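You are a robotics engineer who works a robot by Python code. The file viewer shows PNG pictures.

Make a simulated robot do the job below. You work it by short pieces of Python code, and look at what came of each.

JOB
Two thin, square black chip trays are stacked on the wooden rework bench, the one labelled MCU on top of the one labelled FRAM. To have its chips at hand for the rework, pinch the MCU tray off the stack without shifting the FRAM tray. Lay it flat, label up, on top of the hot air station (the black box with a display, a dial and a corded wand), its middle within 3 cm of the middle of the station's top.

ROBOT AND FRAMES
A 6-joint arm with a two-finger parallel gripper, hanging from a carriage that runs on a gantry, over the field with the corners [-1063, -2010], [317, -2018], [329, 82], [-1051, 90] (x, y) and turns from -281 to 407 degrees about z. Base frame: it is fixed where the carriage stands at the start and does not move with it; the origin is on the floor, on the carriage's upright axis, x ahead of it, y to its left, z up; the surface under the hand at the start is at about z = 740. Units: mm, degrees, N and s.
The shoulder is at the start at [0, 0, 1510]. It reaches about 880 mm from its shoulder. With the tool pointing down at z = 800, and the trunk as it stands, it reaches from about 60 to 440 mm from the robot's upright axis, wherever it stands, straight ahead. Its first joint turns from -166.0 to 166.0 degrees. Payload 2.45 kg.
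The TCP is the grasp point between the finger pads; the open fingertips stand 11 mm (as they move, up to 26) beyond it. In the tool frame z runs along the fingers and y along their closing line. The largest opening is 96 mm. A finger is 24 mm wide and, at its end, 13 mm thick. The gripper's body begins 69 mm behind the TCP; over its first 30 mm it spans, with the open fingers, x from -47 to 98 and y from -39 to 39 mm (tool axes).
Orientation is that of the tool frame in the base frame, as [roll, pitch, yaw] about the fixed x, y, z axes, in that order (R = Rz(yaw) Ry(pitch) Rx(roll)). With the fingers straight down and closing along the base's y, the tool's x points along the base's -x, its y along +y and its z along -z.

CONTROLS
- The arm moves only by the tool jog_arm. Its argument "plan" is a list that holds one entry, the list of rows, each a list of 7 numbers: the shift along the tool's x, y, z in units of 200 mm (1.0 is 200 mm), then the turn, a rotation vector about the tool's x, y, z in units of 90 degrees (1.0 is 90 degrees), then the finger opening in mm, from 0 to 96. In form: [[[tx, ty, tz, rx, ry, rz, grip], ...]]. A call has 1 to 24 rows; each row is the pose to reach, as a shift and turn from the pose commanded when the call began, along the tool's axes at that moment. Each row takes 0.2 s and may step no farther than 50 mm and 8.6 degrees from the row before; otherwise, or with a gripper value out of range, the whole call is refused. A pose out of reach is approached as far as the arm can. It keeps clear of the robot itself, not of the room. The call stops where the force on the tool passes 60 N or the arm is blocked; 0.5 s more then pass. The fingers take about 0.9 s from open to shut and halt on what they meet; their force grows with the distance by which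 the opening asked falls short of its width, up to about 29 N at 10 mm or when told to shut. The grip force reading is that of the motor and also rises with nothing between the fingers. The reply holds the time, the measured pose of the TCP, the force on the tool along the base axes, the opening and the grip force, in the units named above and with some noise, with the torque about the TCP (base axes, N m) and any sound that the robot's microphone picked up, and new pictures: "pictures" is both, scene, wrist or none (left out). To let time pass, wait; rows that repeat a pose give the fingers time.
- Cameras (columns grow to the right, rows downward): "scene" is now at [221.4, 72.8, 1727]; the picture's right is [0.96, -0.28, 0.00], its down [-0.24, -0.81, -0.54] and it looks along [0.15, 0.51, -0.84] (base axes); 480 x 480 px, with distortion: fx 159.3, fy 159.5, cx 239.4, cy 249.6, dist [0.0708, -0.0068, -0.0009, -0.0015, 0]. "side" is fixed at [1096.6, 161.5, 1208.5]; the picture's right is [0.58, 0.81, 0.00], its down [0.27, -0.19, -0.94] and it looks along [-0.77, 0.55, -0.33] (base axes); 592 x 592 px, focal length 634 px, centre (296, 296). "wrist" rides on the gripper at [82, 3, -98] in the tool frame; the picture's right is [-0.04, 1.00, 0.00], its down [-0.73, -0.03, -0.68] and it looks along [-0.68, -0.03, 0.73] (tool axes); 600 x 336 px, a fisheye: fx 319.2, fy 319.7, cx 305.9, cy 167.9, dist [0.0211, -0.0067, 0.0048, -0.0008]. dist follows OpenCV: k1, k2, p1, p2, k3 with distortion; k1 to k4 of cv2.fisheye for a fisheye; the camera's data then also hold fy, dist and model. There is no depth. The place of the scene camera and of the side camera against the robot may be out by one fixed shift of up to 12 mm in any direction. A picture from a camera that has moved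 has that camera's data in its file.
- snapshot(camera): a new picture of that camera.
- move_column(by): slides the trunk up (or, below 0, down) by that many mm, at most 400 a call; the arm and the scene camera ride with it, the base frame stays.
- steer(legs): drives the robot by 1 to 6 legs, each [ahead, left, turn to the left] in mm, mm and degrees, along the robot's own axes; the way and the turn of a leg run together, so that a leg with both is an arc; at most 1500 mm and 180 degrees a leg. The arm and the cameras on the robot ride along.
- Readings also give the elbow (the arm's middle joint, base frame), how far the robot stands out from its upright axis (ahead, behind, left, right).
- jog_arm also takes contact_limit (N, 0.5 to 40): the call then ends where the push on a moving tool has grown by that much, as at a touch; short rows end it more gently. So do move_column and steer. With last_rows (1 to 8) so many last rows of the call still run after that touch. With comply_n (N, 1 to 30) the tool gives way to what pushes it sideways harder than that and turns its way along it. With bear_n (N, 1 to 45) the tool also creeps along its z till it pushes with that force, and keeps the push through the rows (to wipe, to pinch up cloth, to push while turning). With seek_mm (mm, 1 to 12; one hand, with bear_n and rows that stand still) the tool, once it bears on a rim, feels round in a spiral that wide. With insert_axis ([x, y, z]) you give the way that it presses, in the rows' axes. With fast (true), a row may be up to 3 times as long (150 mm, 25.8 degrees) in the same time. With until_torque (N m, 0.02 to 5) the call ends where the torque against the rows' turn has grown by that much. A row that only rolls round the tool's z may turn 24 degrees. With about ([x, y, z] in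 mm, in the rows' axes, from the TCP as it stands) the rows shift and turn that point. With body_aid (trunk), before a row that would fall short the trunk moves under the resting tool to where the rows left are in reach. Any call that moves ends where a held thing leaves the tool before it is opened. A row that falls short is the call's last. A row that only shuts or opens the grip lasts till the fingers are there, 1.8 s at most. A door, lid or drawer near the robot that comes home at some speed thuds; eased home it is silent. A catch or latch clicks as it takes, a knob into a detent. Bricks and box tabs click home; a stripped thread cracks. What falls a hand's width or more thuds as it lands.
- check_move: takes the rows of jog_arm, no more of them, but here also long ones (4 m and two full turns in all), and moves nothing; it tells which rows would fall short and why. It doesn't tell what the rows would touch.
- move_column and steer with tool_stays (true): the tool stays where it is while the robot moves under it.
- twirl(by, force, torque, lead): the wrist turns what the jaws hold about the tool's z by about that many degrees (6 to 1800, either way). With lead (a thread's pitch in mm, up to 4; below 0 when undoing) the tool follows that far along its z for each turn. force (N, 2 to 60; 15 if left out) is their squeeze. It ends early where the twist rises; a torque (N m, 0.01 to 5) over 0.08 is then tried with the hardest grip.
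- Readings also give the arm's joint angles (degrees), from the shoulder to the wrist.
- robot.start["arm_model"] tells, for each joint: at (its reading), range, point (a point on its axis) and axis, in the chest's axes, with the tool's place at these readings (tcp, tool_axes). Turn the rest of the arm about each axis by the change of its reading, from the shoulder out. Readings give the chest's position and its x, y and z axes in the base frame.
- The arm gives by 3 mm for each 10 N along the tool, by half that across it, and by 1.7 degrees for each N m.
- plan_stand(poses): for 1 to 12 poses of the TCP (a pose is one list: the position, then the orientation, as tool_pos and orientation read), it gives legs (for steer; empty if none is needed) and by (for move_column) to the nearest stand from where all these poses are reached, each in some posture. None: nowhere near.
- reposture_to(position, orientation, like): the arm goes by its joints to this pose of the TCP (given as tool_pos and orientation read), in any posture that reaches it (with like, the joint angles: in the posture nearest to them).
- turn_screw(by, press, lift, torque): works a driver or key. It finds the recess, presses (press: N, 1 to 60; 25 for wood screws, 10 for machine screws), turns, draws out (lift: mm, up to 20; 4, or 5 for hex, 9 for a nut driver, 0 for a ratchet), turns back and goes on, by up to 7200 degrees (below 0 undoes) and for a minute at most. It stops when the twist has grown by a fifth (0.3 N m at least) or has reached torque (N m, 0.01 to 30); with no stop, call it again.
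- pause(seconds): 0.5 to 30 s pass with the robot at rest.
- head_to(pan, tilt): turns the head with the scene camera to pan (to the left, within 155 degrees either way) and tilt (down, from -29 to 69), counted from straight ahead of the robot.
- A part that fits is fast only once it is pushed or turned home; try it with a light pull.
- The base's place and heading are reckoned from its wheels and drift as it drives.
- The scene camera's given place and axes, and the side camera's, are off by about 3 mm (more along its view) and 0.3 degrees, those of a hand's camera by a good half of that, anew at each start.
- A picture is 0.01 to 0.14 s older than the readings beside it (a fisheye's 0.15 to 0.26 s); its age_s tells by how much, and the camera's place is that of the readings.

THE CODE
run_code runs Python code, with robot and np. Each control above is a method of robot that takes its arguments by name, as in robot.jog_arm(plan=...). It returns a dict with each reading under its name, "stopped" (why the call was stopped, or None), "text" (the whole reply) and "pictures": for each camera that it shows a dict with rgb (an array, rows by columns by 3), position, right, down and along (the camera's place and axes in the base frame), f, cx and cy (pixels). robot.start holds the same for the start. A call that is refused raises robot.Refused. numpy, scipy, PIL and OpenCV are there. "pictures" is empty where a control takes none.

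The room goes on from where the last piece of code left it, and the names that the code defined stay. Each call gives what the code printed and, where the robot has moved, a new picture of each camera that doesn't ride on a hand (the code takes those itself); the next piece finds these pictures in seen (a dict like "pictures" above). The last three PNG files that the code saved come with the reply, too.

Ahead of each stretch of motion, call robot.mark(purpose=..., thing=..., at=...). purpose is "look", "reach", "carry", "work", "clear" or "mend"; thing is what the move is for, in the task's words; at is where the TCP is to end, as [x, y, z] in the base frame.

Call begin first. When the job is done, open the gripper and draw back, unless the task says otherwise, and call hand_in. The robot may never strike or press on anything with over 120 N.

Request:
begin()

```text
The code runs in /workdir/runs/start0.
clock: 0.0
tool_pos: [177.3, 468.0, 1092.6]
orientation: [179.9, 0.0, 179.9]
force: [-0.8, 0.3, -0.7]
wrist_torque: [-0.03, -0.04, 0.04]
gripper_width: 95.9
grasp_force: 0.1
joint angles: [-69.3, 30.0, 0.0, 84.7, 0.0, -114.8, 69.3]
elbow: [74.9, 194.0, 1220.9]
trunk travel left (down, up): [-464.0, 138.0]
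robot x, y, heading: [1.9, -0.0, -0.0]
stands out: [329.0, 94.0, 537.0, 94.0]
chest position: [1.0, -0.9, 1510.2]
chest axes: [[1.0, 0.0, 0.0], [0.0, 1.0, 0.0], [0.0, 0.0, 1.0]]
head pan, tilt: [73.6, 57.5]
at 0 s; pictures: scene, side
```

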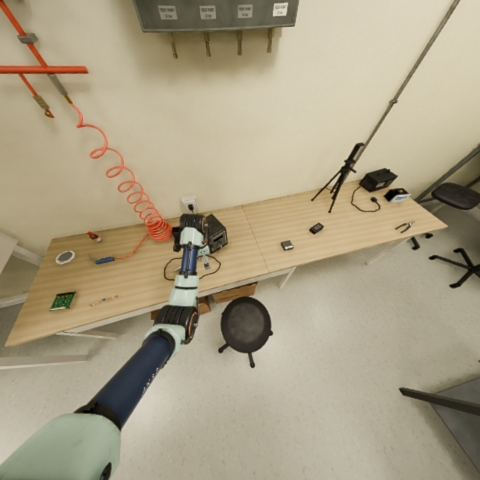

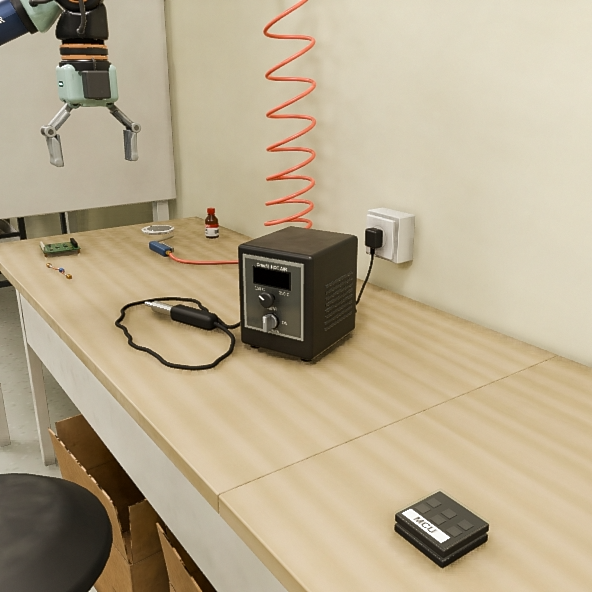

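```python
import cv2, json
from PIL import Image
print(robot.start.keys())
print(robot.start['text'])
print(robot.start['arm_model'])
P={}
for c in ['scene','side','wrist']:
    r=robot.snapshot(camera=c)
    p=r['pictures'][c]; P[c]=p
    print(c,{k:v for k,v in p.items() if k!='rgb'})
def crop(p,box,s,name):
    im=Image.fromarray(p['rgb'] if isinstance(p,dict) else p).crop(box)
    im=im.resize((im.width*s,im.height*s),Image.BICUBIC); im.save(name)
crop(P['side'],(380,475,505,580),8,'a.png')
crop(P['side'],(220,210,380,380),6,'b.png')
crop(P['wrist'],(0,0,600,336),2,'c.png')
```

```text
dict_keys(['stopped', 'text', 'clock', 'tool_pos', 'orientation', 'force', 'wrist_torque', 'gripper_width', 'grasp_force', 'joint angles', 'elbow', 'trunk travel left (down, up)', 'robot x, y, heading', 'stands out', 'chest position', 'chest axes', 'head pan, tilt', 'pictures', 'arm_model'])
clock: 0.0
tool_pos: [177.3, 468.0, 1092.6]
orientation: [179.9, 0.0, 179.9]
force: [-0.8, 0.3, -0.7]
wrist_torque: [-0.03, -0.04, 0.04]
gripper_width: 95.9
grasp_force: 0.1
joint angles: [-69.3, 30.0, 0.0, 84.7, 0.0, -114.8, 69.3]
elbow: [74.9, 194.0, 1220.9]
trunk travel left (down, up): [-464.0, 138.0]
robot x, y, heading: [1.9, -0.0, -0.0]
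stands out: [329.0, 94.0, 537.0, 94.0]
chest position: [1.0, -0.9, 1510.2]
chest axes: [[1.0, 0.0, 0.0], [0.0, 1.0, 0.0], [0.0, 0.0, 1.0]]
head pan, tilt: [73.6, 57.5]
{'at': [-69.27, 30.02, 0.0, 84.74, 0.0, -114.76, 69.26], 'range': [[-164.0, 164.0], [-66.0, 124.0], [0.0, 0.0], [2.0, 147.0], [-164.0, 164.0], [-115.0, 55.0], [-172.0, 172.0]], 'point': [[0.0, 0.0, 100.9], [0.0, 0.0, 0.0], [18.8, 49.7, -91.9], [73.9, 195.2, -288.3], [110.5, 292.0, -280.6], [177.0, 467.6, -194.0], [177.0, 467.6, -264.0]], 'axis': [[0.0, 0.0, -1.0], [0.9352, -0.354, 0.0], [0.0, 0.0, 0.0], [0.9352, -0.354, 0.0], [0.3215, 0.8493, 0.4188], [0.9352, -0.354, 0.0], [0.0, 0.0, -1.0]], 'slides': [False, False, False, False, False, False, False], 'tcp': [177.0, 467.6, -415.6], 'tool_axes': [[-1.0, 0.0, 0.0], [0.0, 1.0, 0.0], [0.0, 0.0, -1.0]]}
scene {'position': array([ 221.4,   72.8, 1727. ]), 'right': array([ 0.9593, -0.2822,  0.    ]), 'down': array([-0.2381, -0.8094, -0.5367]), 'along': array([ 0.1515,  0.5149, -0.8437]), 'f': 159.3, 'cx': 239.4, 'cy': 249.6, 'fy': 159.5, 'dist': array([ 0.0708, -0.0068, -0.0009, -0.0015,  0.    ]), 'model': 'radial', 'age_s': 0.106}
side {'position': array([1096.6,  161.5, 1208.5]), 'right': array([0.582 , 0.8132, 0.    ]), 'down': array([ 0.2692, -0.1927, -0.9436]), 'along': array([-0.7673,  0.5492, -0.3311]), 'f': 634.2, 'cx': 296.0, 'cy': 296.0, 'age_s': 0.095}
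wrist {'position': array([  95.7,  470.3, 1192. ]), 'right': array([0.0396, 0.9992, 0.001 ]), 'down': array([ 0.7328, -0.0297,  0.6798]), 'along': array([ 0.6793, -0.0262, -0.7334]), 'f': 319.2, 'cx': 305.9, 'cy': 167.9, 'fy': 319.7, 'dist': array([ 0.0211, -0.0067,  0.0048, -0.0008]), 'model': 'fisheye', 'age_s': 0.175}
at 0 s; pictures: a.png, b.png, c.png
```

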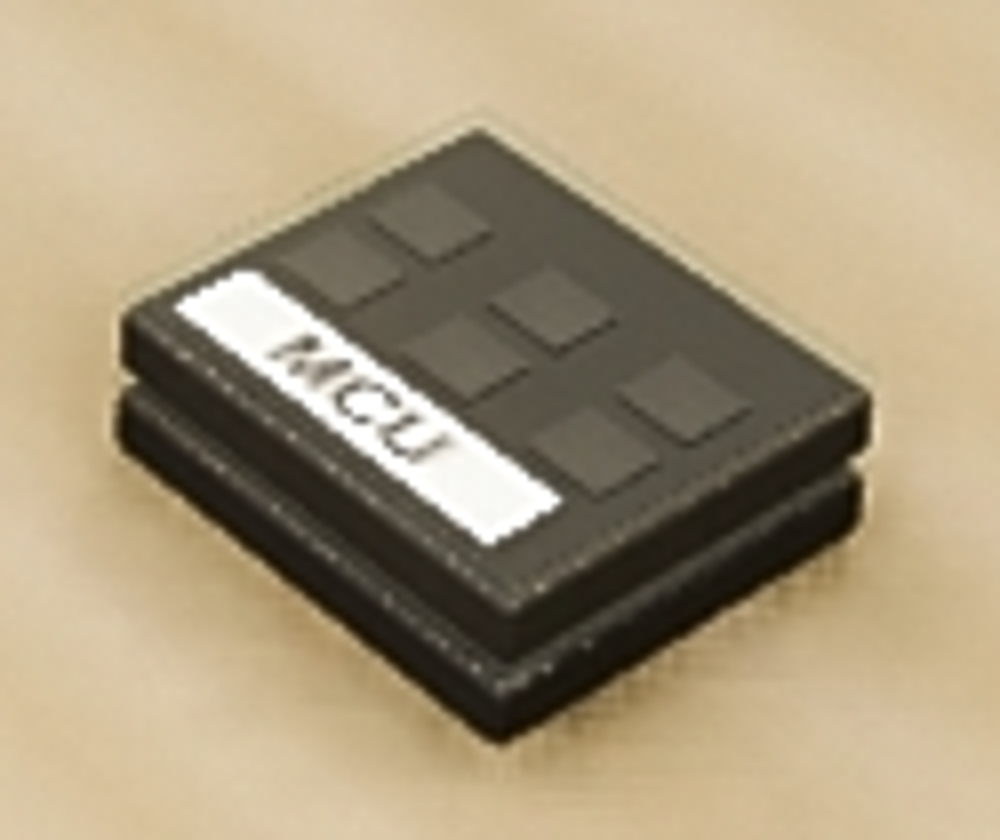

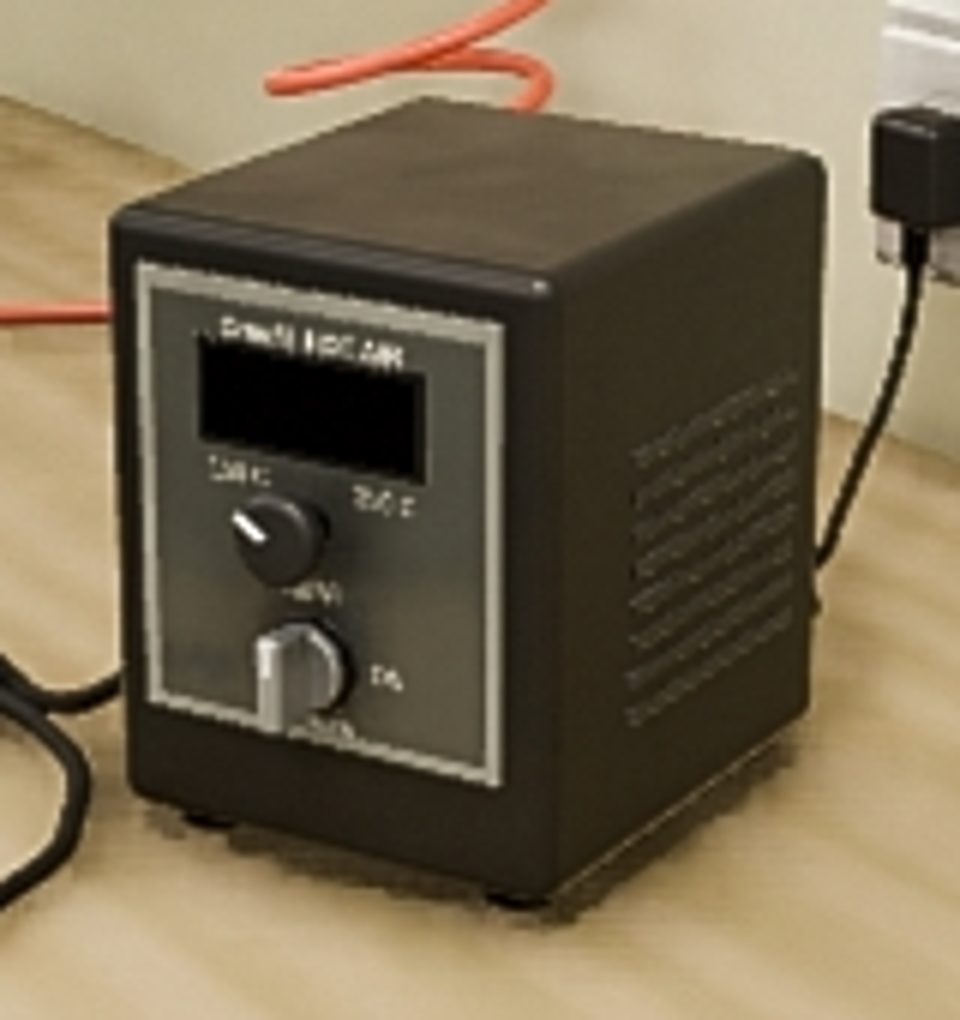

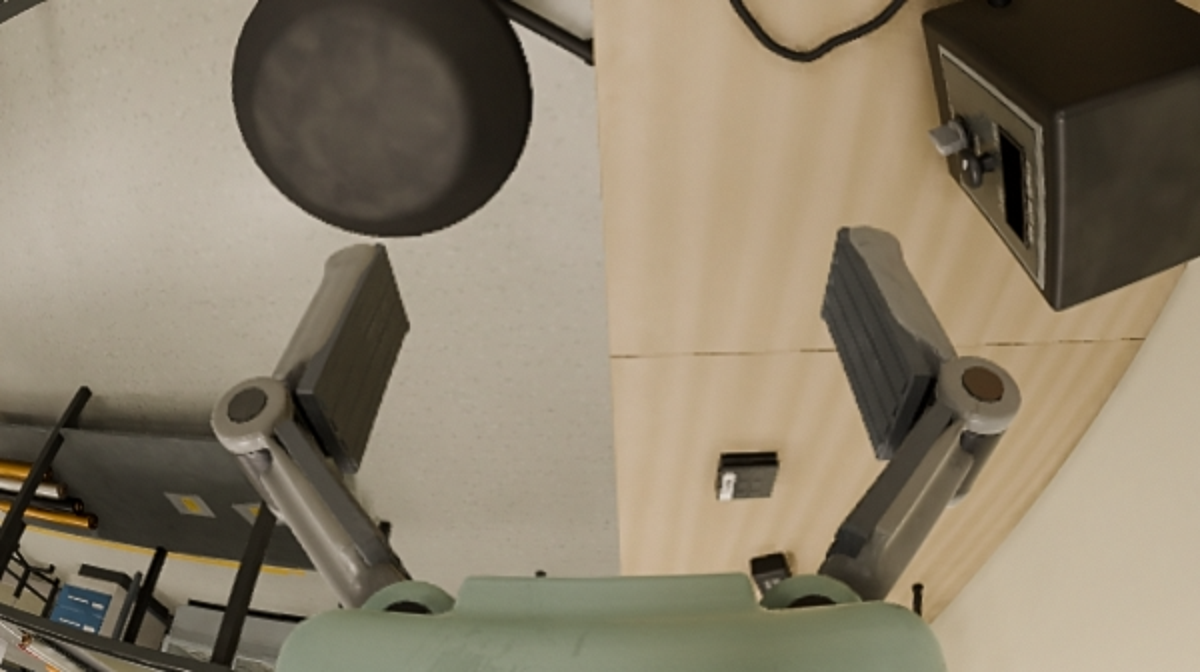

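```python
def ray(p,u,v):
    fx=p['f']; fy=p.get('fy',fx)
    K=np.array([[fx,0,p['cx']],[0,fy,p['cy']],[0,0,1.]])
    pt=np.array([[[u,v]]],float)
    m=p.get('model')
    if m=='fisheye': x,y=cv2.fisheye.undistortPoints(pt,K,np.array(p['dist'],float)).ravel()
    elif m=='radial': x,y=cv2.undistortPointsIter(pt,K,np.array(p['dist'],float),None,None,(3,100,1e-9)).ravel()
    else: x,y=(u-p['cx'])/fx,(v-p['cy'])/fy
    d=x*np.array(p['right'])+y*np.array(p['down'])+np.array(p['along'])
    return np.array(p['position'],float),d/np.linalg.norm(d)
def onz(p,u,v,z):
    o,d=ray(p,u,v); return o+d*(z-o[2])/d[2]
def proj(p,X):
    X=np.atleast_2d(np.array(X,float))-p['position']
    c=np.stack([X@p['right'],X@p['down'],X@p['along']],1)
    fx=p['f']; fy=p.get('fy',fx)
    K=np.array([[fx,0,p['cx']],[0,fy,p['cy']],[0,0,1.]])
    m=p.get('model')
    if m=='fisheye': return cv2.fisheye.projectPoints(c[None],np.zeros(3),np.zeros(3),K,np.array(p['dist'],float))[0].reshape(-1,2)
    return cv2.projectPoints(c,np.zeros(3),np.zeros(3),K,np.array(p.get('dist',np.zeros(5)),float))[0].reshape(-1,2)
def tri(rs):
    A=np.zeros((3,3));b=np.zeros(3)
    for o,d in rs:
        M=np.eye(3)-np.outer(d,d);A+=M;b+=M@o
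    X=np.linalg.solve(A,b)
    return X,[float(np.linalg.norm(np.cross(X-o,d))) for o,d in rs]
np.set_printoptions(precision=1,suppress=True)
crop(P['scene'],(270,228,305,263),24,'a.png')
crop(P['scene'],(160,195,250,285),10,'b.png')
crop(P['wrist'],(350,215,400,260),20,'c.png')
sc=[(380+x/8-.5,475+y/8-.5) for x,y in [(120,315),(480,125),(872,392),(510,615)]]
for z in (755,760,765):
    print(z,[onz(P['side'],u,v,z) for u,v in sc])
```

```text
755 [array([692.1, 583.2, 755. ]), array([691.9, 654.7, 755. ]), array([762. , 653.8, 755. ]), array([762.6, 582.7, 755. ])]
760 [array([696.6, 578.5, 760. ]), array([696.4, 649.3, 760. ]), array([765.7, 648.4, 760. ]), array([766.2, 578.1, 760. ])]
765 [array([701. , 573.9, 765. ]), array([700.8, 643.8, 765. ]), array([769.3, 643. , 765. ]), array([769.9, 573.4, 765. ])]
at 0 s; pictures: a.png, b.png, c.png
```

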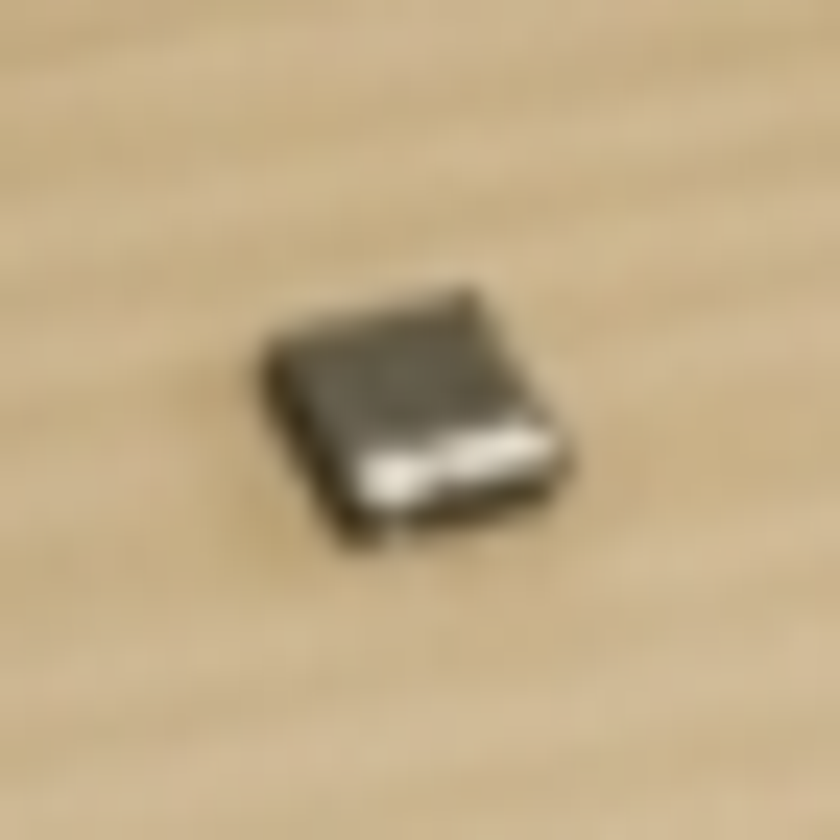

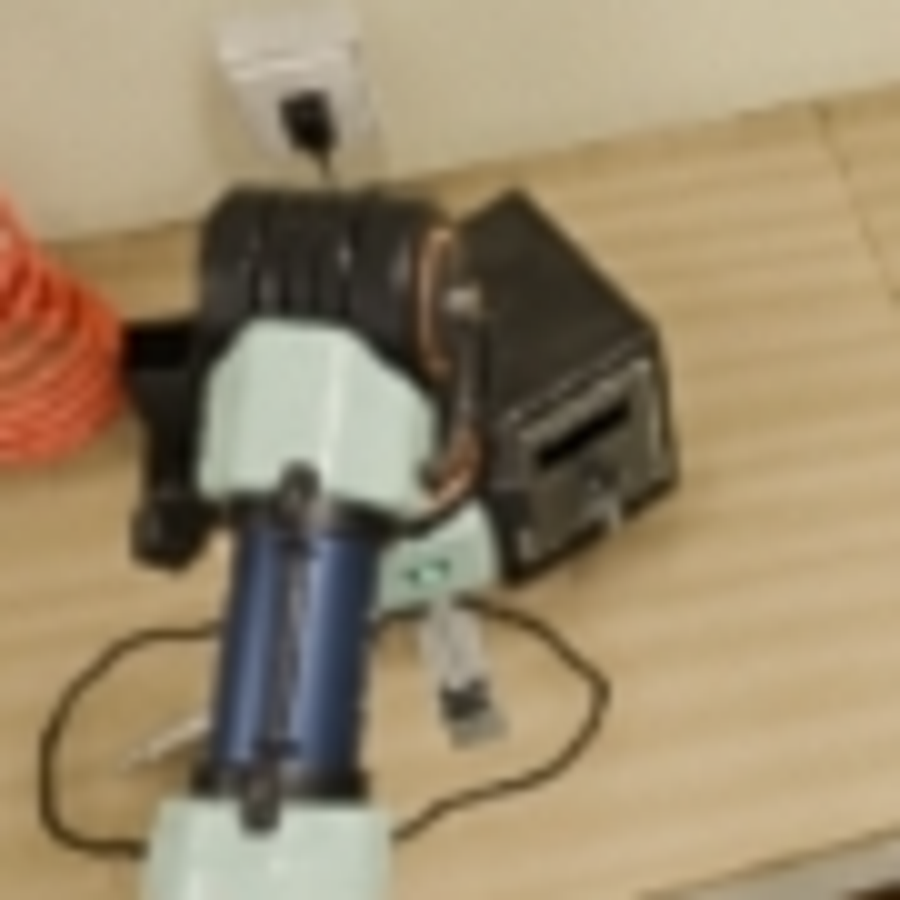

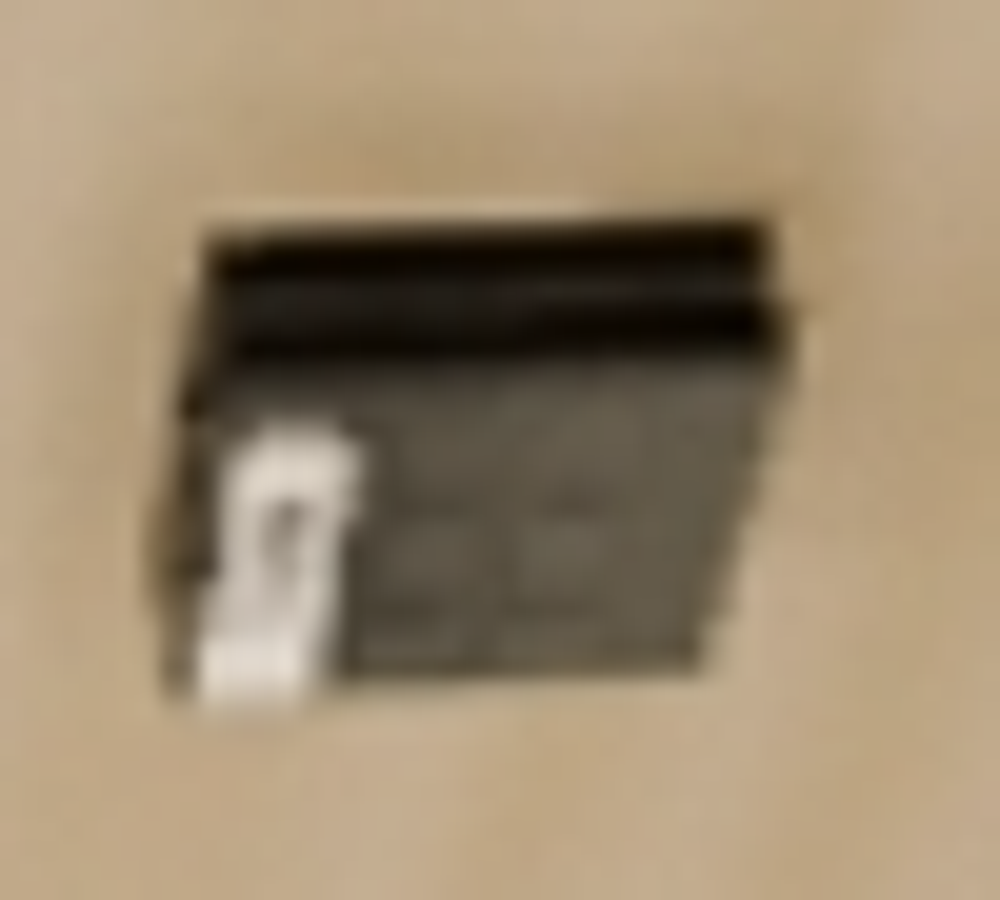

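```python
wc=[(350+x/20-.5,215+y/20-.5) for x,y in [(195,375),(790,358),(705,680),(165,700)]]
nc=[(270+x/24-.5,228+y/24-.5) for x,y in [(360,520),(275,335),(475,288),(575,465)]]
for s,w,n in zip(sc,wc,nc):
    print(tri([ray(P['side'],*s),ray(P['wrist'],*w)]), tri([ray(P['side'],*s),ray(P['scene'],*n)]), onz(P['wrist'],*w,760), onz(P['scene'],*n,760))
st=[(220+x/6-.5,210+y/6-.5) for x,y in [(112,210),(425,93),(826,155),(552,282)]]
print(tri([ray(P['side'],*st[0]),ray(P['wrist'],528,56)]))
print(tri([ray(P['side'],*st[3]),ray(P['wrist'],529,154)]))
print(tri([ray(P['side'],*st[3]),ray(P['scene'],160+65.7-.5,195+32.8-.5)]))
print(tri([ray(P['side'],*st[2]),ray(P['scene'],160+51.8-.5,195+18.8-.5)]))
for z in (890,900,910):
    c=[onz(P['side'],*s,z) for s in st]; print(z,c,np.mean(c,0))
# vertical edge of the stack
X=onz(P['side'],*sc[3],760)
for dz in range(0,26,2): print(dz,(proj(P['side'],X-[0,0,dz])+.5-[380,475])*8)
# fingertips in side
T=np.array(robot.start['tool_pos'])
print(proj(P['side'],[T+[0,48,-11],T+[0,-48,-11]]))
crop(P['side'],(25,60,165,180),8,'a.png')
for yaw in (180,90,-90,0):
    print(yaw,robot.plan_stand(poses=[[731,613,770,180,0,yaw],[731,613,860,180,0,yaw]])['text'])
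    print(yaw,robot.plan_stand(poses=[[731,613,770,180,0,yaw],[731,613,950,180,0,yaw],[270,760,960,180,0,yaw],[270,760,910,180,0,yaw]])['text'])
```

```text
(array([702.1, 571.3, 765.8]), [1.385277209444948, 1.3852772094450767]) (array([703. , 571.6, 767.2]), [0.22573844351840971, 0.22573844351856512]) [709.  571.4 760. ] [706.5 575.1 760. ]
(array([702.6, 641.2, 766.8]), [0.4757706324001285, 0.4757706324001832]) (array([705.3, 638.4, 770. ]), [0.06248066444056278, 0.062480664440560454]) [711.8 643.4 760. ] [710.4 644.4 760. ]
(array([770.9, 640.9, 767.1]), [0.14787121660240174, 0.14787121660243896]) (array([772. , 638.6, 768.6]), [0.3235502480799714, 0.3235502480797807]) [782.4 643.9 760. ] [776.8 643.3 760. ]
(array([770.6, 572.6, 765.9]), [0.010223812070040325, 0.010223812070104612]) (array([771.9, 570.9, 767.7]), [0.0076650928444307745, 0.00766509284458646]) [780. 574. 760.] [776.3 574.9 760. ]
(array([194.9, 685.4, 935. ]), [1.684056781981266, 1.6840567819816037])
(array([323.9, 743.4, 933.9]), [1.7466769551346815, 1.7466769551346786])
(array([323.8, 745. , 935.2]), [0.1378427568635381, 0.13784275686333353])
(array([262.5, 892.2, 935.6]), [0.5737213463185288, 0.5737213463183736])
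890 [array([ 42.5, 775.6, 890. ]), array([-37.2, 957.5, 890. ]), array([ 122. , 1015.9,  890. ]), array([196.2, 841.1, 890. ])] [ 80.9 897.5 890. ]
900 [array([ 75.6, 756.4, 900. ]), array([ -1.7, 932.5, 900. ]), array([152.6, 989.1, 900. ]), array([224.5, 819.8, 900. ])] [112.8 874.4 900. ]
910 [array([108.7, 737.1, 910. ]), array([ 33.9, 907.6, 910. ]), array([183.2, 962.3, 910. ]), array([252.8, 798.4, 910. ])] [144.7 851.3 910. ]
0 [[510.1 615.1]]
2 [[508.9 628.1]]
4 [[507.7 641.1]]
6 [[506.4 654.1]]
8 [[505.2 667. ]]
10 [[504.  679.9]]
12 [[502.8 692.8]]
14 [[501.5 705.7]]
16 [[500.3 718.5]]
18 [[499.1 731.3]]
20 [[497.9 744.1]]
22 [[496.7 756.8]]
24 [[495.5 769.6]]
[[129.9 164. ]
 [ 64.4 169.4]]
180 legs: None
by: None
180 legs: None
by: None
90 legs: None
by: None
90 legs: None
by: None
-90 legs: None
by: None
-90 legs: None
by: None
0 legs: None
by: None
0 legs: None
by: None
at 0 s; pictures: scene, side, a.png
```

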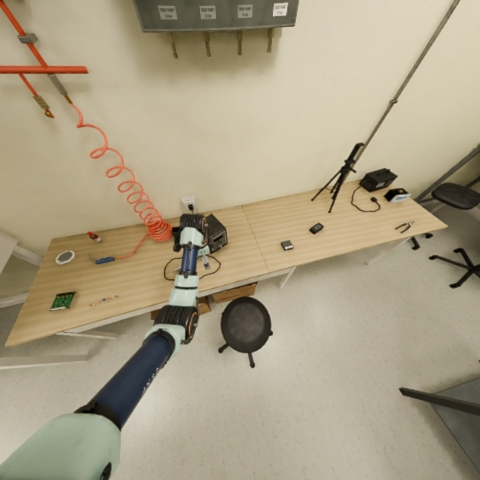

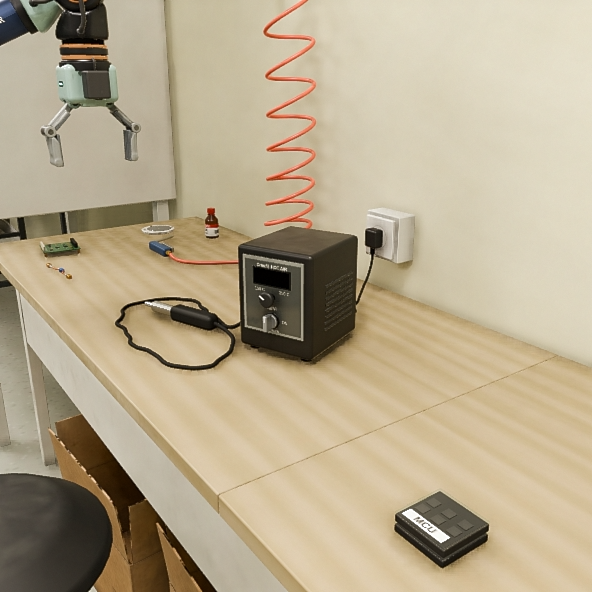

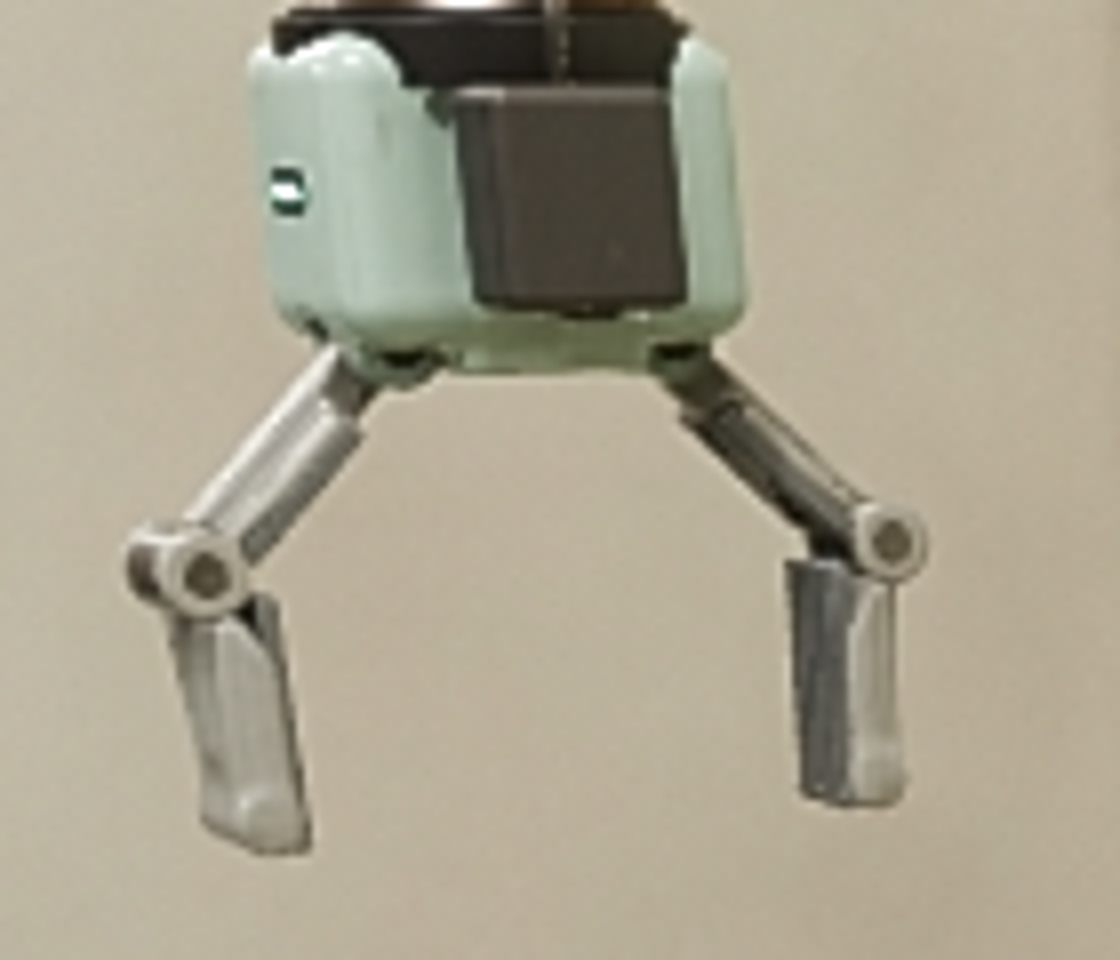

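```python
from scipy.spatial.transform import Rotation as Ro, Slerp
from scipy.optimize import least_squares
AM=robot.start['arm_model']
def fk(q):
    R=np.eye(3);t=np.zeros(3);pts=[]
    for i in range(7):
        a=np.array(AM['axis'][i]);p=np.array(AM['point'][i])
        pts.append(R@p+t)
        if np.linalg.norm(a)<.5: continue
        Ri=Ro.from_rotvec(a/np.linalg.norm(a)*np.radians(q[i]-AM['at'][i])).as_matrix()
        t=R@(p-Ri@p)+t;R=R@Ri
    return R@np.array(AM['tcp'])+t,R@np.array(AM['tool_axes']).T,pts
idx=[0,1,3,4,5,6]
def ik(X,R,chest,q0=None):
    q0=np.array(AM['at'] if q0 is None else q0,float)
    lo=np.array(AM['range'])[idx,0];hi=np.array(AM['range'])[idx,1]
    def f(x):
        q=np.zeros(7);q[idx]=x;p,Rr,_=fk(q)
        return np.r_[p+chest-X,300*Ro.from_matrix(Rr@R.T).as_rotvec()]
    s=least_squares(f,np.clip(q0[idx],lo+.01,hi-.01),bounds=(lo,hi))
    q=np.zeros(7);q[idx]=s.x
    return q,np.linalg.norm(s.fun),fk(q)[2][3]+chest
def Rt(t,yaw=0):
    s,c=np.sin(np.radians(t)),np.cos(np.radians(t))
    return Ro.from_euler('z',yaw,degrees=True).as_matrix()@np.array([[0,-c,-s],[-1,0,0],[0,s,-c]]).T
def rpy(R): return Ro.from_matrix(R).as_euler('xyz',degrees=True)
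c=[onz(P['side'],*s,935) for s in st]; print(c,np.mean(c,0))
for t in (12,15,18,20,22,25):
    o=list(rpy(Rt(t)))
    print(t,repr(robot.plan_stand(poses=[[736,603,778]+o,[736,603,860]+o])['text']),repr(robot.plan_stand(poses=[[229,785,960]+o,[229,785,1000]+o])['text']),repr(robot.plan_stand(poses=[[736,603,778]+o,[736,603,860]+o,[229,785,960]+o,[229,785,1000]+o])['text']))
    for X in ([736,603,778],[736,603,860],[480,700,1000],[229,785,1000],[229,785,960]):
        print('   ',X,ik(np.array(X),Rt(t),np.array([322,78,1150.])))
```

```text
[array([191.4, 688.9, 935. ]), array([122.9, 845.1, 935. ]), array([259.7, 895.2, 935. ]), array([323.4, 745.1, 935. ])] [224.4 793.6 935. ]
12 'legs: None\nby: None' 'legs: None\nby: None' 'legs: None\nby: None'
    [736, 603, 778] (array([-49.2,  61. ,   0. ,  33. ,   7.8, -84.8, -40.9]), np.float64(1.751333895619508e-13), array([ 536.1,  325.6, 1010.2]))
    [736, 603, 860] (array([-49.2,  63. ,   0. ,  44.2,   7.9, -98. , -39.1]), np.float64(2.042132147941126e-13), array([ 539.1,  329.1, 1021.6]))
    [480, 700, 1000] (array([ -74.7,   69.5,    0. ,   57.2,    3.5, -115. ,  -13.5]), np.float64(13.516954323248372), array([ 413.1,  410.2, 1060.4]))
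    [229, 785, 1000] (array([-98. ,  89.8,   0. ,  12.7,  -1.7, -89.8,   7.8]), np.float64(7.01552827271476), array([ 272.7,  428.7, 1185.2]))
    [229, 785, 960] (array([-98. ,  86.4,   0. ,  12.7,  -1.7, -86.7,   7.9]), np.float64(4.776598003903781), array([ 272.5,  430.2, 1164.1]))
15 'legs: None\nby: None' 'legs: None\nby: None' 'legs: None\nby: None'
    [736, 603, 778] (array([-48.5,  57.6,   0. ,  39.4,   9.9, -85.7, -41.3]), np.float64(4.929762409246893e-13), array([533.1, 316.4, 991. ]))
    [736, 603, 860] (array([-48.5,  60.4,   0. ,  49.1,  10. , -98. , -39.1]), np.float64(4.718815759009398e-13), array([ 538. ,  322. , 1006.9]))
    [480, 700, 1000] (array([ -74.4,   66.6,    0. ,   63.3,    4.5, -115. ,  -13.2]), np.float64(11.728446898575164), array([ 413.5,  404.9, 1043.1]))
    [229, 785, 1000] (array([-98.1,  84.9,   0. ,  23. ,  -2.1, -93.1,   7.8]), np.float64(2.91227025608816e-13), array([ 271.6,  430.3, 1154.9]))
    [229, 785, 960] (array([-98.1,  79.5,   0. ,  27.3,  -2.1, -91.9,   7.8]), np.float64(2.587539736763018e-13), array([ 271.7,  429.2, 1121.1]))
18 'legs: [[325.7, 82.1, 0.0]]\nby: -400.0' 'legs: None\nby: None' 'legs: None\nby: None'
    [736, 603, 778] (array([-47.8,  54.8,   0. ,  44.4,  12. , -85.8, -41.7]), np.float64(3.2296719725846237e-13), array([530.5, 307.9, 975.9]))
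    [736, 603, 860] (array([-47.8,  58.1,   0. ,  53.2,  12.1, -97.6, -39.2]), np.float64(1.2407816654401307e-13), array([536.9, 315. , 994. ]))
    [480, 700, 1000] (array([ -74.1,   64. ,    0. ,   68.9,    5.5, -115. ,  -12.9]), np.float64(8.331151666470323), array([ 413.8,  399.3, 1027.3]))
    [229, 785, 1000] (array([-98.3,  78.6,   0. ,  36.3,  -2.6, -97.1,   7.6]), np.float64(2.592174401170303e-12), array([ 271. ,  428.6, 1115.7]))
    [229, 785, 960] (array([-98.3,  74.1,   0. ,  38.4,  -2.6, -94.7,   7.7]), np.float64(4.3048753001940067e-13), array([ 271.5,  424.8, 1088.1]))
20 'legs: [[325.7, 82.1, 0.0]]\nby: -400.0' 'legs: [[223.3, 82.7, 0.0]]\nby: -300.0' 'legs: None\nby: None'
    [736, 603, 778] (array([-47.3,  53.2,   0. ,  47.2,  13.4, -85.5, -42. ]), np.float64(2.290269877237258e-13), array([528.9, 302.5, 967.1]))
    [736, 603, 860] (array([-47.3,  56.7,   0. ,  55.7,  13.5, -97.2, -39.2]), np.float64(2.560481484142688e-13), array([536.1, 310.3, 986.1]))
    [480, 700, 1000] (array([ -73.9,   62.3,    0. ,   72.4,    6.1, -115. ,  -12.6]), np.float64(5.2875078031035985), array([ 413.9,  395.5, 1017.9]))
    [229, 785, 1000] (array([-98.4,  75.8,   0. ,  42. ,  -2.9, -98. ,   7.5]), np.float64(2.0156480175002233e-13), array([ 270.7,  426.4, 1098.6]))
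    [229, 785, 960] (array([-98.4,  71.5,   0. ,  43.6,  -2.9, -95.3,   7.6]), np.float64(1.6464778630452605e-13), array([ 271.4,  421.6, 1072.2]))
22 'legs: [[325.7, 82.1, 0.0]]\nby: -400.0' 'legs: [[148.3, 83.2, 0.0]]\nby: -300.0' 'legs: None\nby: None'
    [736, 603, 778] (array([-46.9,  51.7,   0. ,  49.7,  14.9, -85.1, -42.3]), np.float64(1.773343611826284e-13), array([527.4, 297.3, 959.1]))
    [736, 603, 860] (array([-46.9,  55.4,   0. ,  57.9,  14.9, -96.6, -39.2]), np.float64(2.140559876773868e-13), array([535.3, 305.7, 978.7]))
    [480, 700, 1000] (array([ -73.7,   60.8,    0. ,   75.6,    6.7, -115. ,  -12.4]), np.float64(1.7078050801982103), array([ 414. ,  391.7, 1009.4]))
    [229, 785, 1000] (array([-98.5,  73.5,   0. ,  46.7,  -3.2, -98.4,   7.4]), np.float64(4.4553374425037587e-13), array([ 270.4,  424. , 1084.2]))
    [229, 785, 960] (array([-98.5,  69.2,   0. ,  48. ,  -3.2, -95.5,   7.6]), np.float64(2.250923496008579e-13), array([ 271.3,  418.2, 1058.6]))
25 'legs: [[325.7, 82.1, 0.0]]\nby: -400.0' 'legs: [[148.3, 83.2, 0.0]]\nby: -300.0' 'legs: [[325.7, 82.1, 0.0]]\nby: -400.0'
    [736, 603, 778] (array([-46.2,  49.6,   0. ,  52.9,  17.1, -84.2, -42.8]), np.float64(3.662733112965014e-13), array([525.1, 289.6, 948.3]))
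    [736, 603, 860] (array([-46.2,  53.4,   0. ,  61. ,  17.1, -95.6, -39.3]), np.float64(2.329256224278812e-13), array([533.9, 298.8, 968.3]))
    [480, 700, 1000] (array([ -73.4,   58.9,    0. ,   79.4,    7.6, -114. ,  -12.1]), np.float64(2.3052663973924315e-13), array([414.3, 386.4, 998.2]))
    [229, 785, 1000] (array([-98.6,  70.4,   0. ,  52.7,  -3.7, -98.3,   7.3]), np.float64(1.8754906104781275e-13), array([ 270.2,  419.8, 1065.5]))
    [229, 785, 960] (array([-98.6,  66.2,   0. ,  53.7,  -3.6, -95.1,   7.5]), np.float64(1.0104955669189285e-11), array([ 271.2,  412.9, 1040.8]))
at 0 s; pictures: scene, side
```

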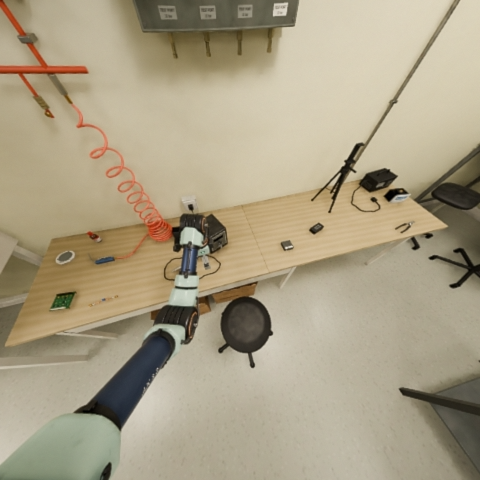

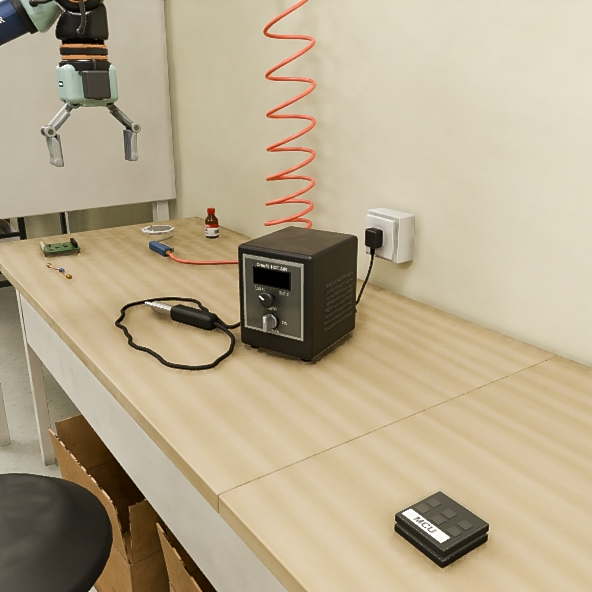

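```python
def Rof(r): return Ro.from_euler('xyz',r['orientation'],degrees=True).as_matrix()
def rows_to(p0,R0,poses):
    out=[]
    for X,R,g in poses:
        out.append([float(v) for v in np.r_[R0.T@(np.array(X)-p0)/200,Ro.from_matrix(R0.T@R).as_rotvec(degrees=True)/90,g]])
    return out
robot.mark(purpose='reach',thing='MCU tray',at=[736,603,780])
r=robot.steer(legs=[[323,80,0]]); print(r['text'])
p0=np.array(r['tool_pos']);R0=Rof(r)
RG=Rt(18)
p1=np.array([736,600,1145.])
sl=Slerp([0,1],Ro.from_matrix([R0,RG]))
N=16
ss=[0.5*(k/N)+0.5*(0.5-0.5*np.cos(np.pi*k/N)) for k in range(1,N+1)]
poses=[(np.r_[(p0+(p1-p0)*s)[:2],p0[2]+(p1[2]-p0[2])*s*s],sl(s).as_matrix(),96-12*s) for s in ss]
q=None
for X,R,g in poses:
    q,e,el=ik(X,R,np.array(r['chest position']),q); print(X,q,round(e,2))
rows=rows_to(p0,R0,poses)
print(robot.check_move(plan=[rows])['text'])
```

```text
clock: 2.3
tool_pos: [496.3, 547.4, 1093.8]
orientation: [179.9, 0.0, 179.9]
force: [-0.3, 0.1, 0.4]
wrist_torque: [0.0, 0.02, 0.03]
gripper_width: 95.9
grasp_force: 0.0
joint angles: [-69.3, 30.0, 0.0, 84.7, 0.0, -114.8, 69.3]
elbow: [393.2, 271.9, 1220.8]
trunk travel left (down, up): [-463.0, 139.0]
robot x, y, heading: [322.2, 82.9, -0.0]
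stands out: [329.0, 94.0, 537.0, 94.0]
chest position: [318.9, 81.8, 1509.2]
chest axes: [[1.0, 0.0, -0.0001], [0.0, 1.0, 0.0], [0.0001, 0.0, 1.0]]
head pan, tilt: [73.6, 57.5]
[ 504.9  549.3 1093.9] [ -68.4   30.1    0.    84.7   -0.3 -114.    65.2] 0.0
[ 515.8  551.7 1094.1] [ -67.5   30.6    0.    83.9   -0.5 -112.8   60.1] 0.0
[ 528.9  554.5 1094.7] [ -66.3   31.2    0.    82.9   -0.7 -111.4   54. ] 0.0
[ 543.8  557.8 1095.8] [ -65.    31.9    0.    81.7   -0.8 -109.7   47.1] 0.0
[ 560.4  561.5 1097.5] [ -63.5   32.9    0.    80.4   -0.6 -107.9   39.5] 0.0
[ 578.2  565.4 1099.8] [ -61.9   34.     0.    78.8   -0.1 -105.9   31.3] 0.0
[ 597.   569.5 1102.8] [ -60.1   35.3    0.    76.9    0.6 -103.9   22.8] 0.0
[ 616.1  573.7 1106.6] [ -58.3   36.8    0.    74.6    1.6 -101.8   14. ] 0.0
[ 635.3  577.9 1111. ] [-56.4  38.6   0.   72.1   2.9 -99.8   5.3] 0.0
[ 654.1  582.  1116. ] [-54.6  40.6   0.   69.1   4.3 -97.8  -3.3] 0.0
[ 671.9  585.9 1121.3] [-52.9  42.8   0.   65.8   5.8 -95.9 -11.5] 0.0
[ 688.5  589.6 1126.7] [-51.4  45.1   0.   62.2   7.4 -94.2 -19.2] 0.0
[ 703.4  592.9 1132. ] [-50.   47.5   0.   58.4   8.8 -92.5 -26.2] 0.0
[ 716.5  595.7 1137. ] [-48.8  49.9   0.   54.5  10.1 -90.9 -32.4] 0.0
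[ 727.4  598.1 1141.4] [-47.9  52.1   0.   50.7  11.2 -89.4 -37.6] 0.0
[ 736.  600. 1145.] [-47.2  54.1   0.   47.3  12.1 -88.1 -41.8] 0.0
every row is in reach
at 2 s; pictures: scene, side
```

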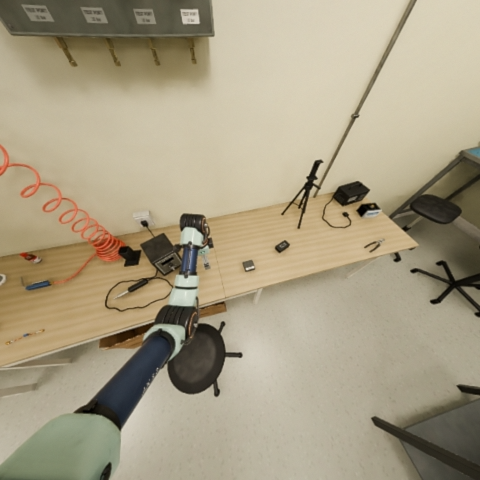

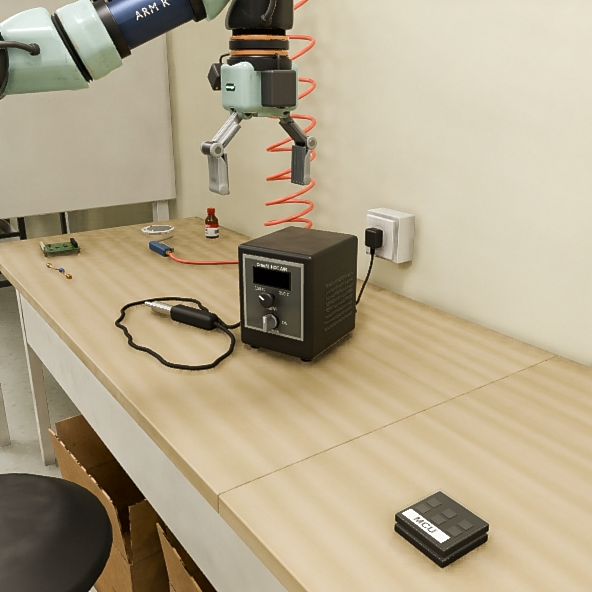

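```python
def snap():
    d={}
    for c in ['scene','side','wrist']:
        rr=robot.snapshot(camera=c); d[c]=rr['pictures'][c]
    d['r']=rr
    return d
P1=snap(); print(P1['r']['text'])
crop(P1['wrist'],(0,0,600,336),2,'a.png')
r=robot.jog_arm(plan=[rows]); print(r['text'])
P2=snap(); P2['m']=r
if r['stopped'] is None and abs(r['tool_pos'][2]-1145)<8:
    r=robot.move_column(by=float(825-r['tool_pos'][2])); print(r['text'])
P3=snap(); P3['m']=r
crop(P3['wrist'],(0,0,600,336),2,'b.png')
crop(P3['side'],(340,360,560,590),5,'c.png')
```

```text
taken
clock: 6.0
tool_pos: [737.2, 600.8, 1144.3]
orientation: [180.0, 17.8, -89.9]
force: [0.2, 0.5, 0.5]
wrist_torque: [-0.01, 0.06, -0.01]
gripper_width: 84.8
grasp_force: 0.1
joint angles: [-47.3, 54.8, 0.0, 45.8, 12.0, -87.4, -41.8]
elbow: [529.7, 308.6, 1337.3]
joints allow a turn about the tool's z of: [210.0, -130.0]
trunk travel left (down, up): [-463.0, 139.0]
robot x, y, heading: [322.6, 83.0, -0.0]
stands out: [481.0, 97.0, 541.0, 97.0]
chest position: [319.4, 81.9, 1509.2]
chest axes: [[1.0, 0.0, 0.0001], [0.0, 1.0, 0.0], [-0.0001, 0.0, 1.0]]
head pan, tilt: [73.6, 57.5]
clock: 10.4
tool_pos: [738.2, 601.4, 827.1]
orientation: [180.0, 17.9, -90.0]
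force: [1.1, -0.4, 0.9]
wrist_torque: [-0.03, -0.01, -0.02]
gripper_width: 84.2
grasp_force: 0.1
joint angles: [-47.3, 54.8, 0.0, 46.0, 12.0, -87.5, -41.7]
elbow: [532.2, 306.7, 1018.6]
trunk travel left (down, up): [-144.0, 458.0]
robot x, y, heading: [322.6, 83.0, -0.0]
stands out: [482.0, 97.0, 541.0, 97.0]
chest position: [320.4, 81.6, 1190.9]
chest axes: [[1.0, 0.0, 0.0], [0.0, 1.0, 0.0001], [0.0, -0.0001, 1.0]]
head pan, tilt: [73.6, 57.5]
at 10 s; pictures: scene, side, a.png, b.png, c.png
```

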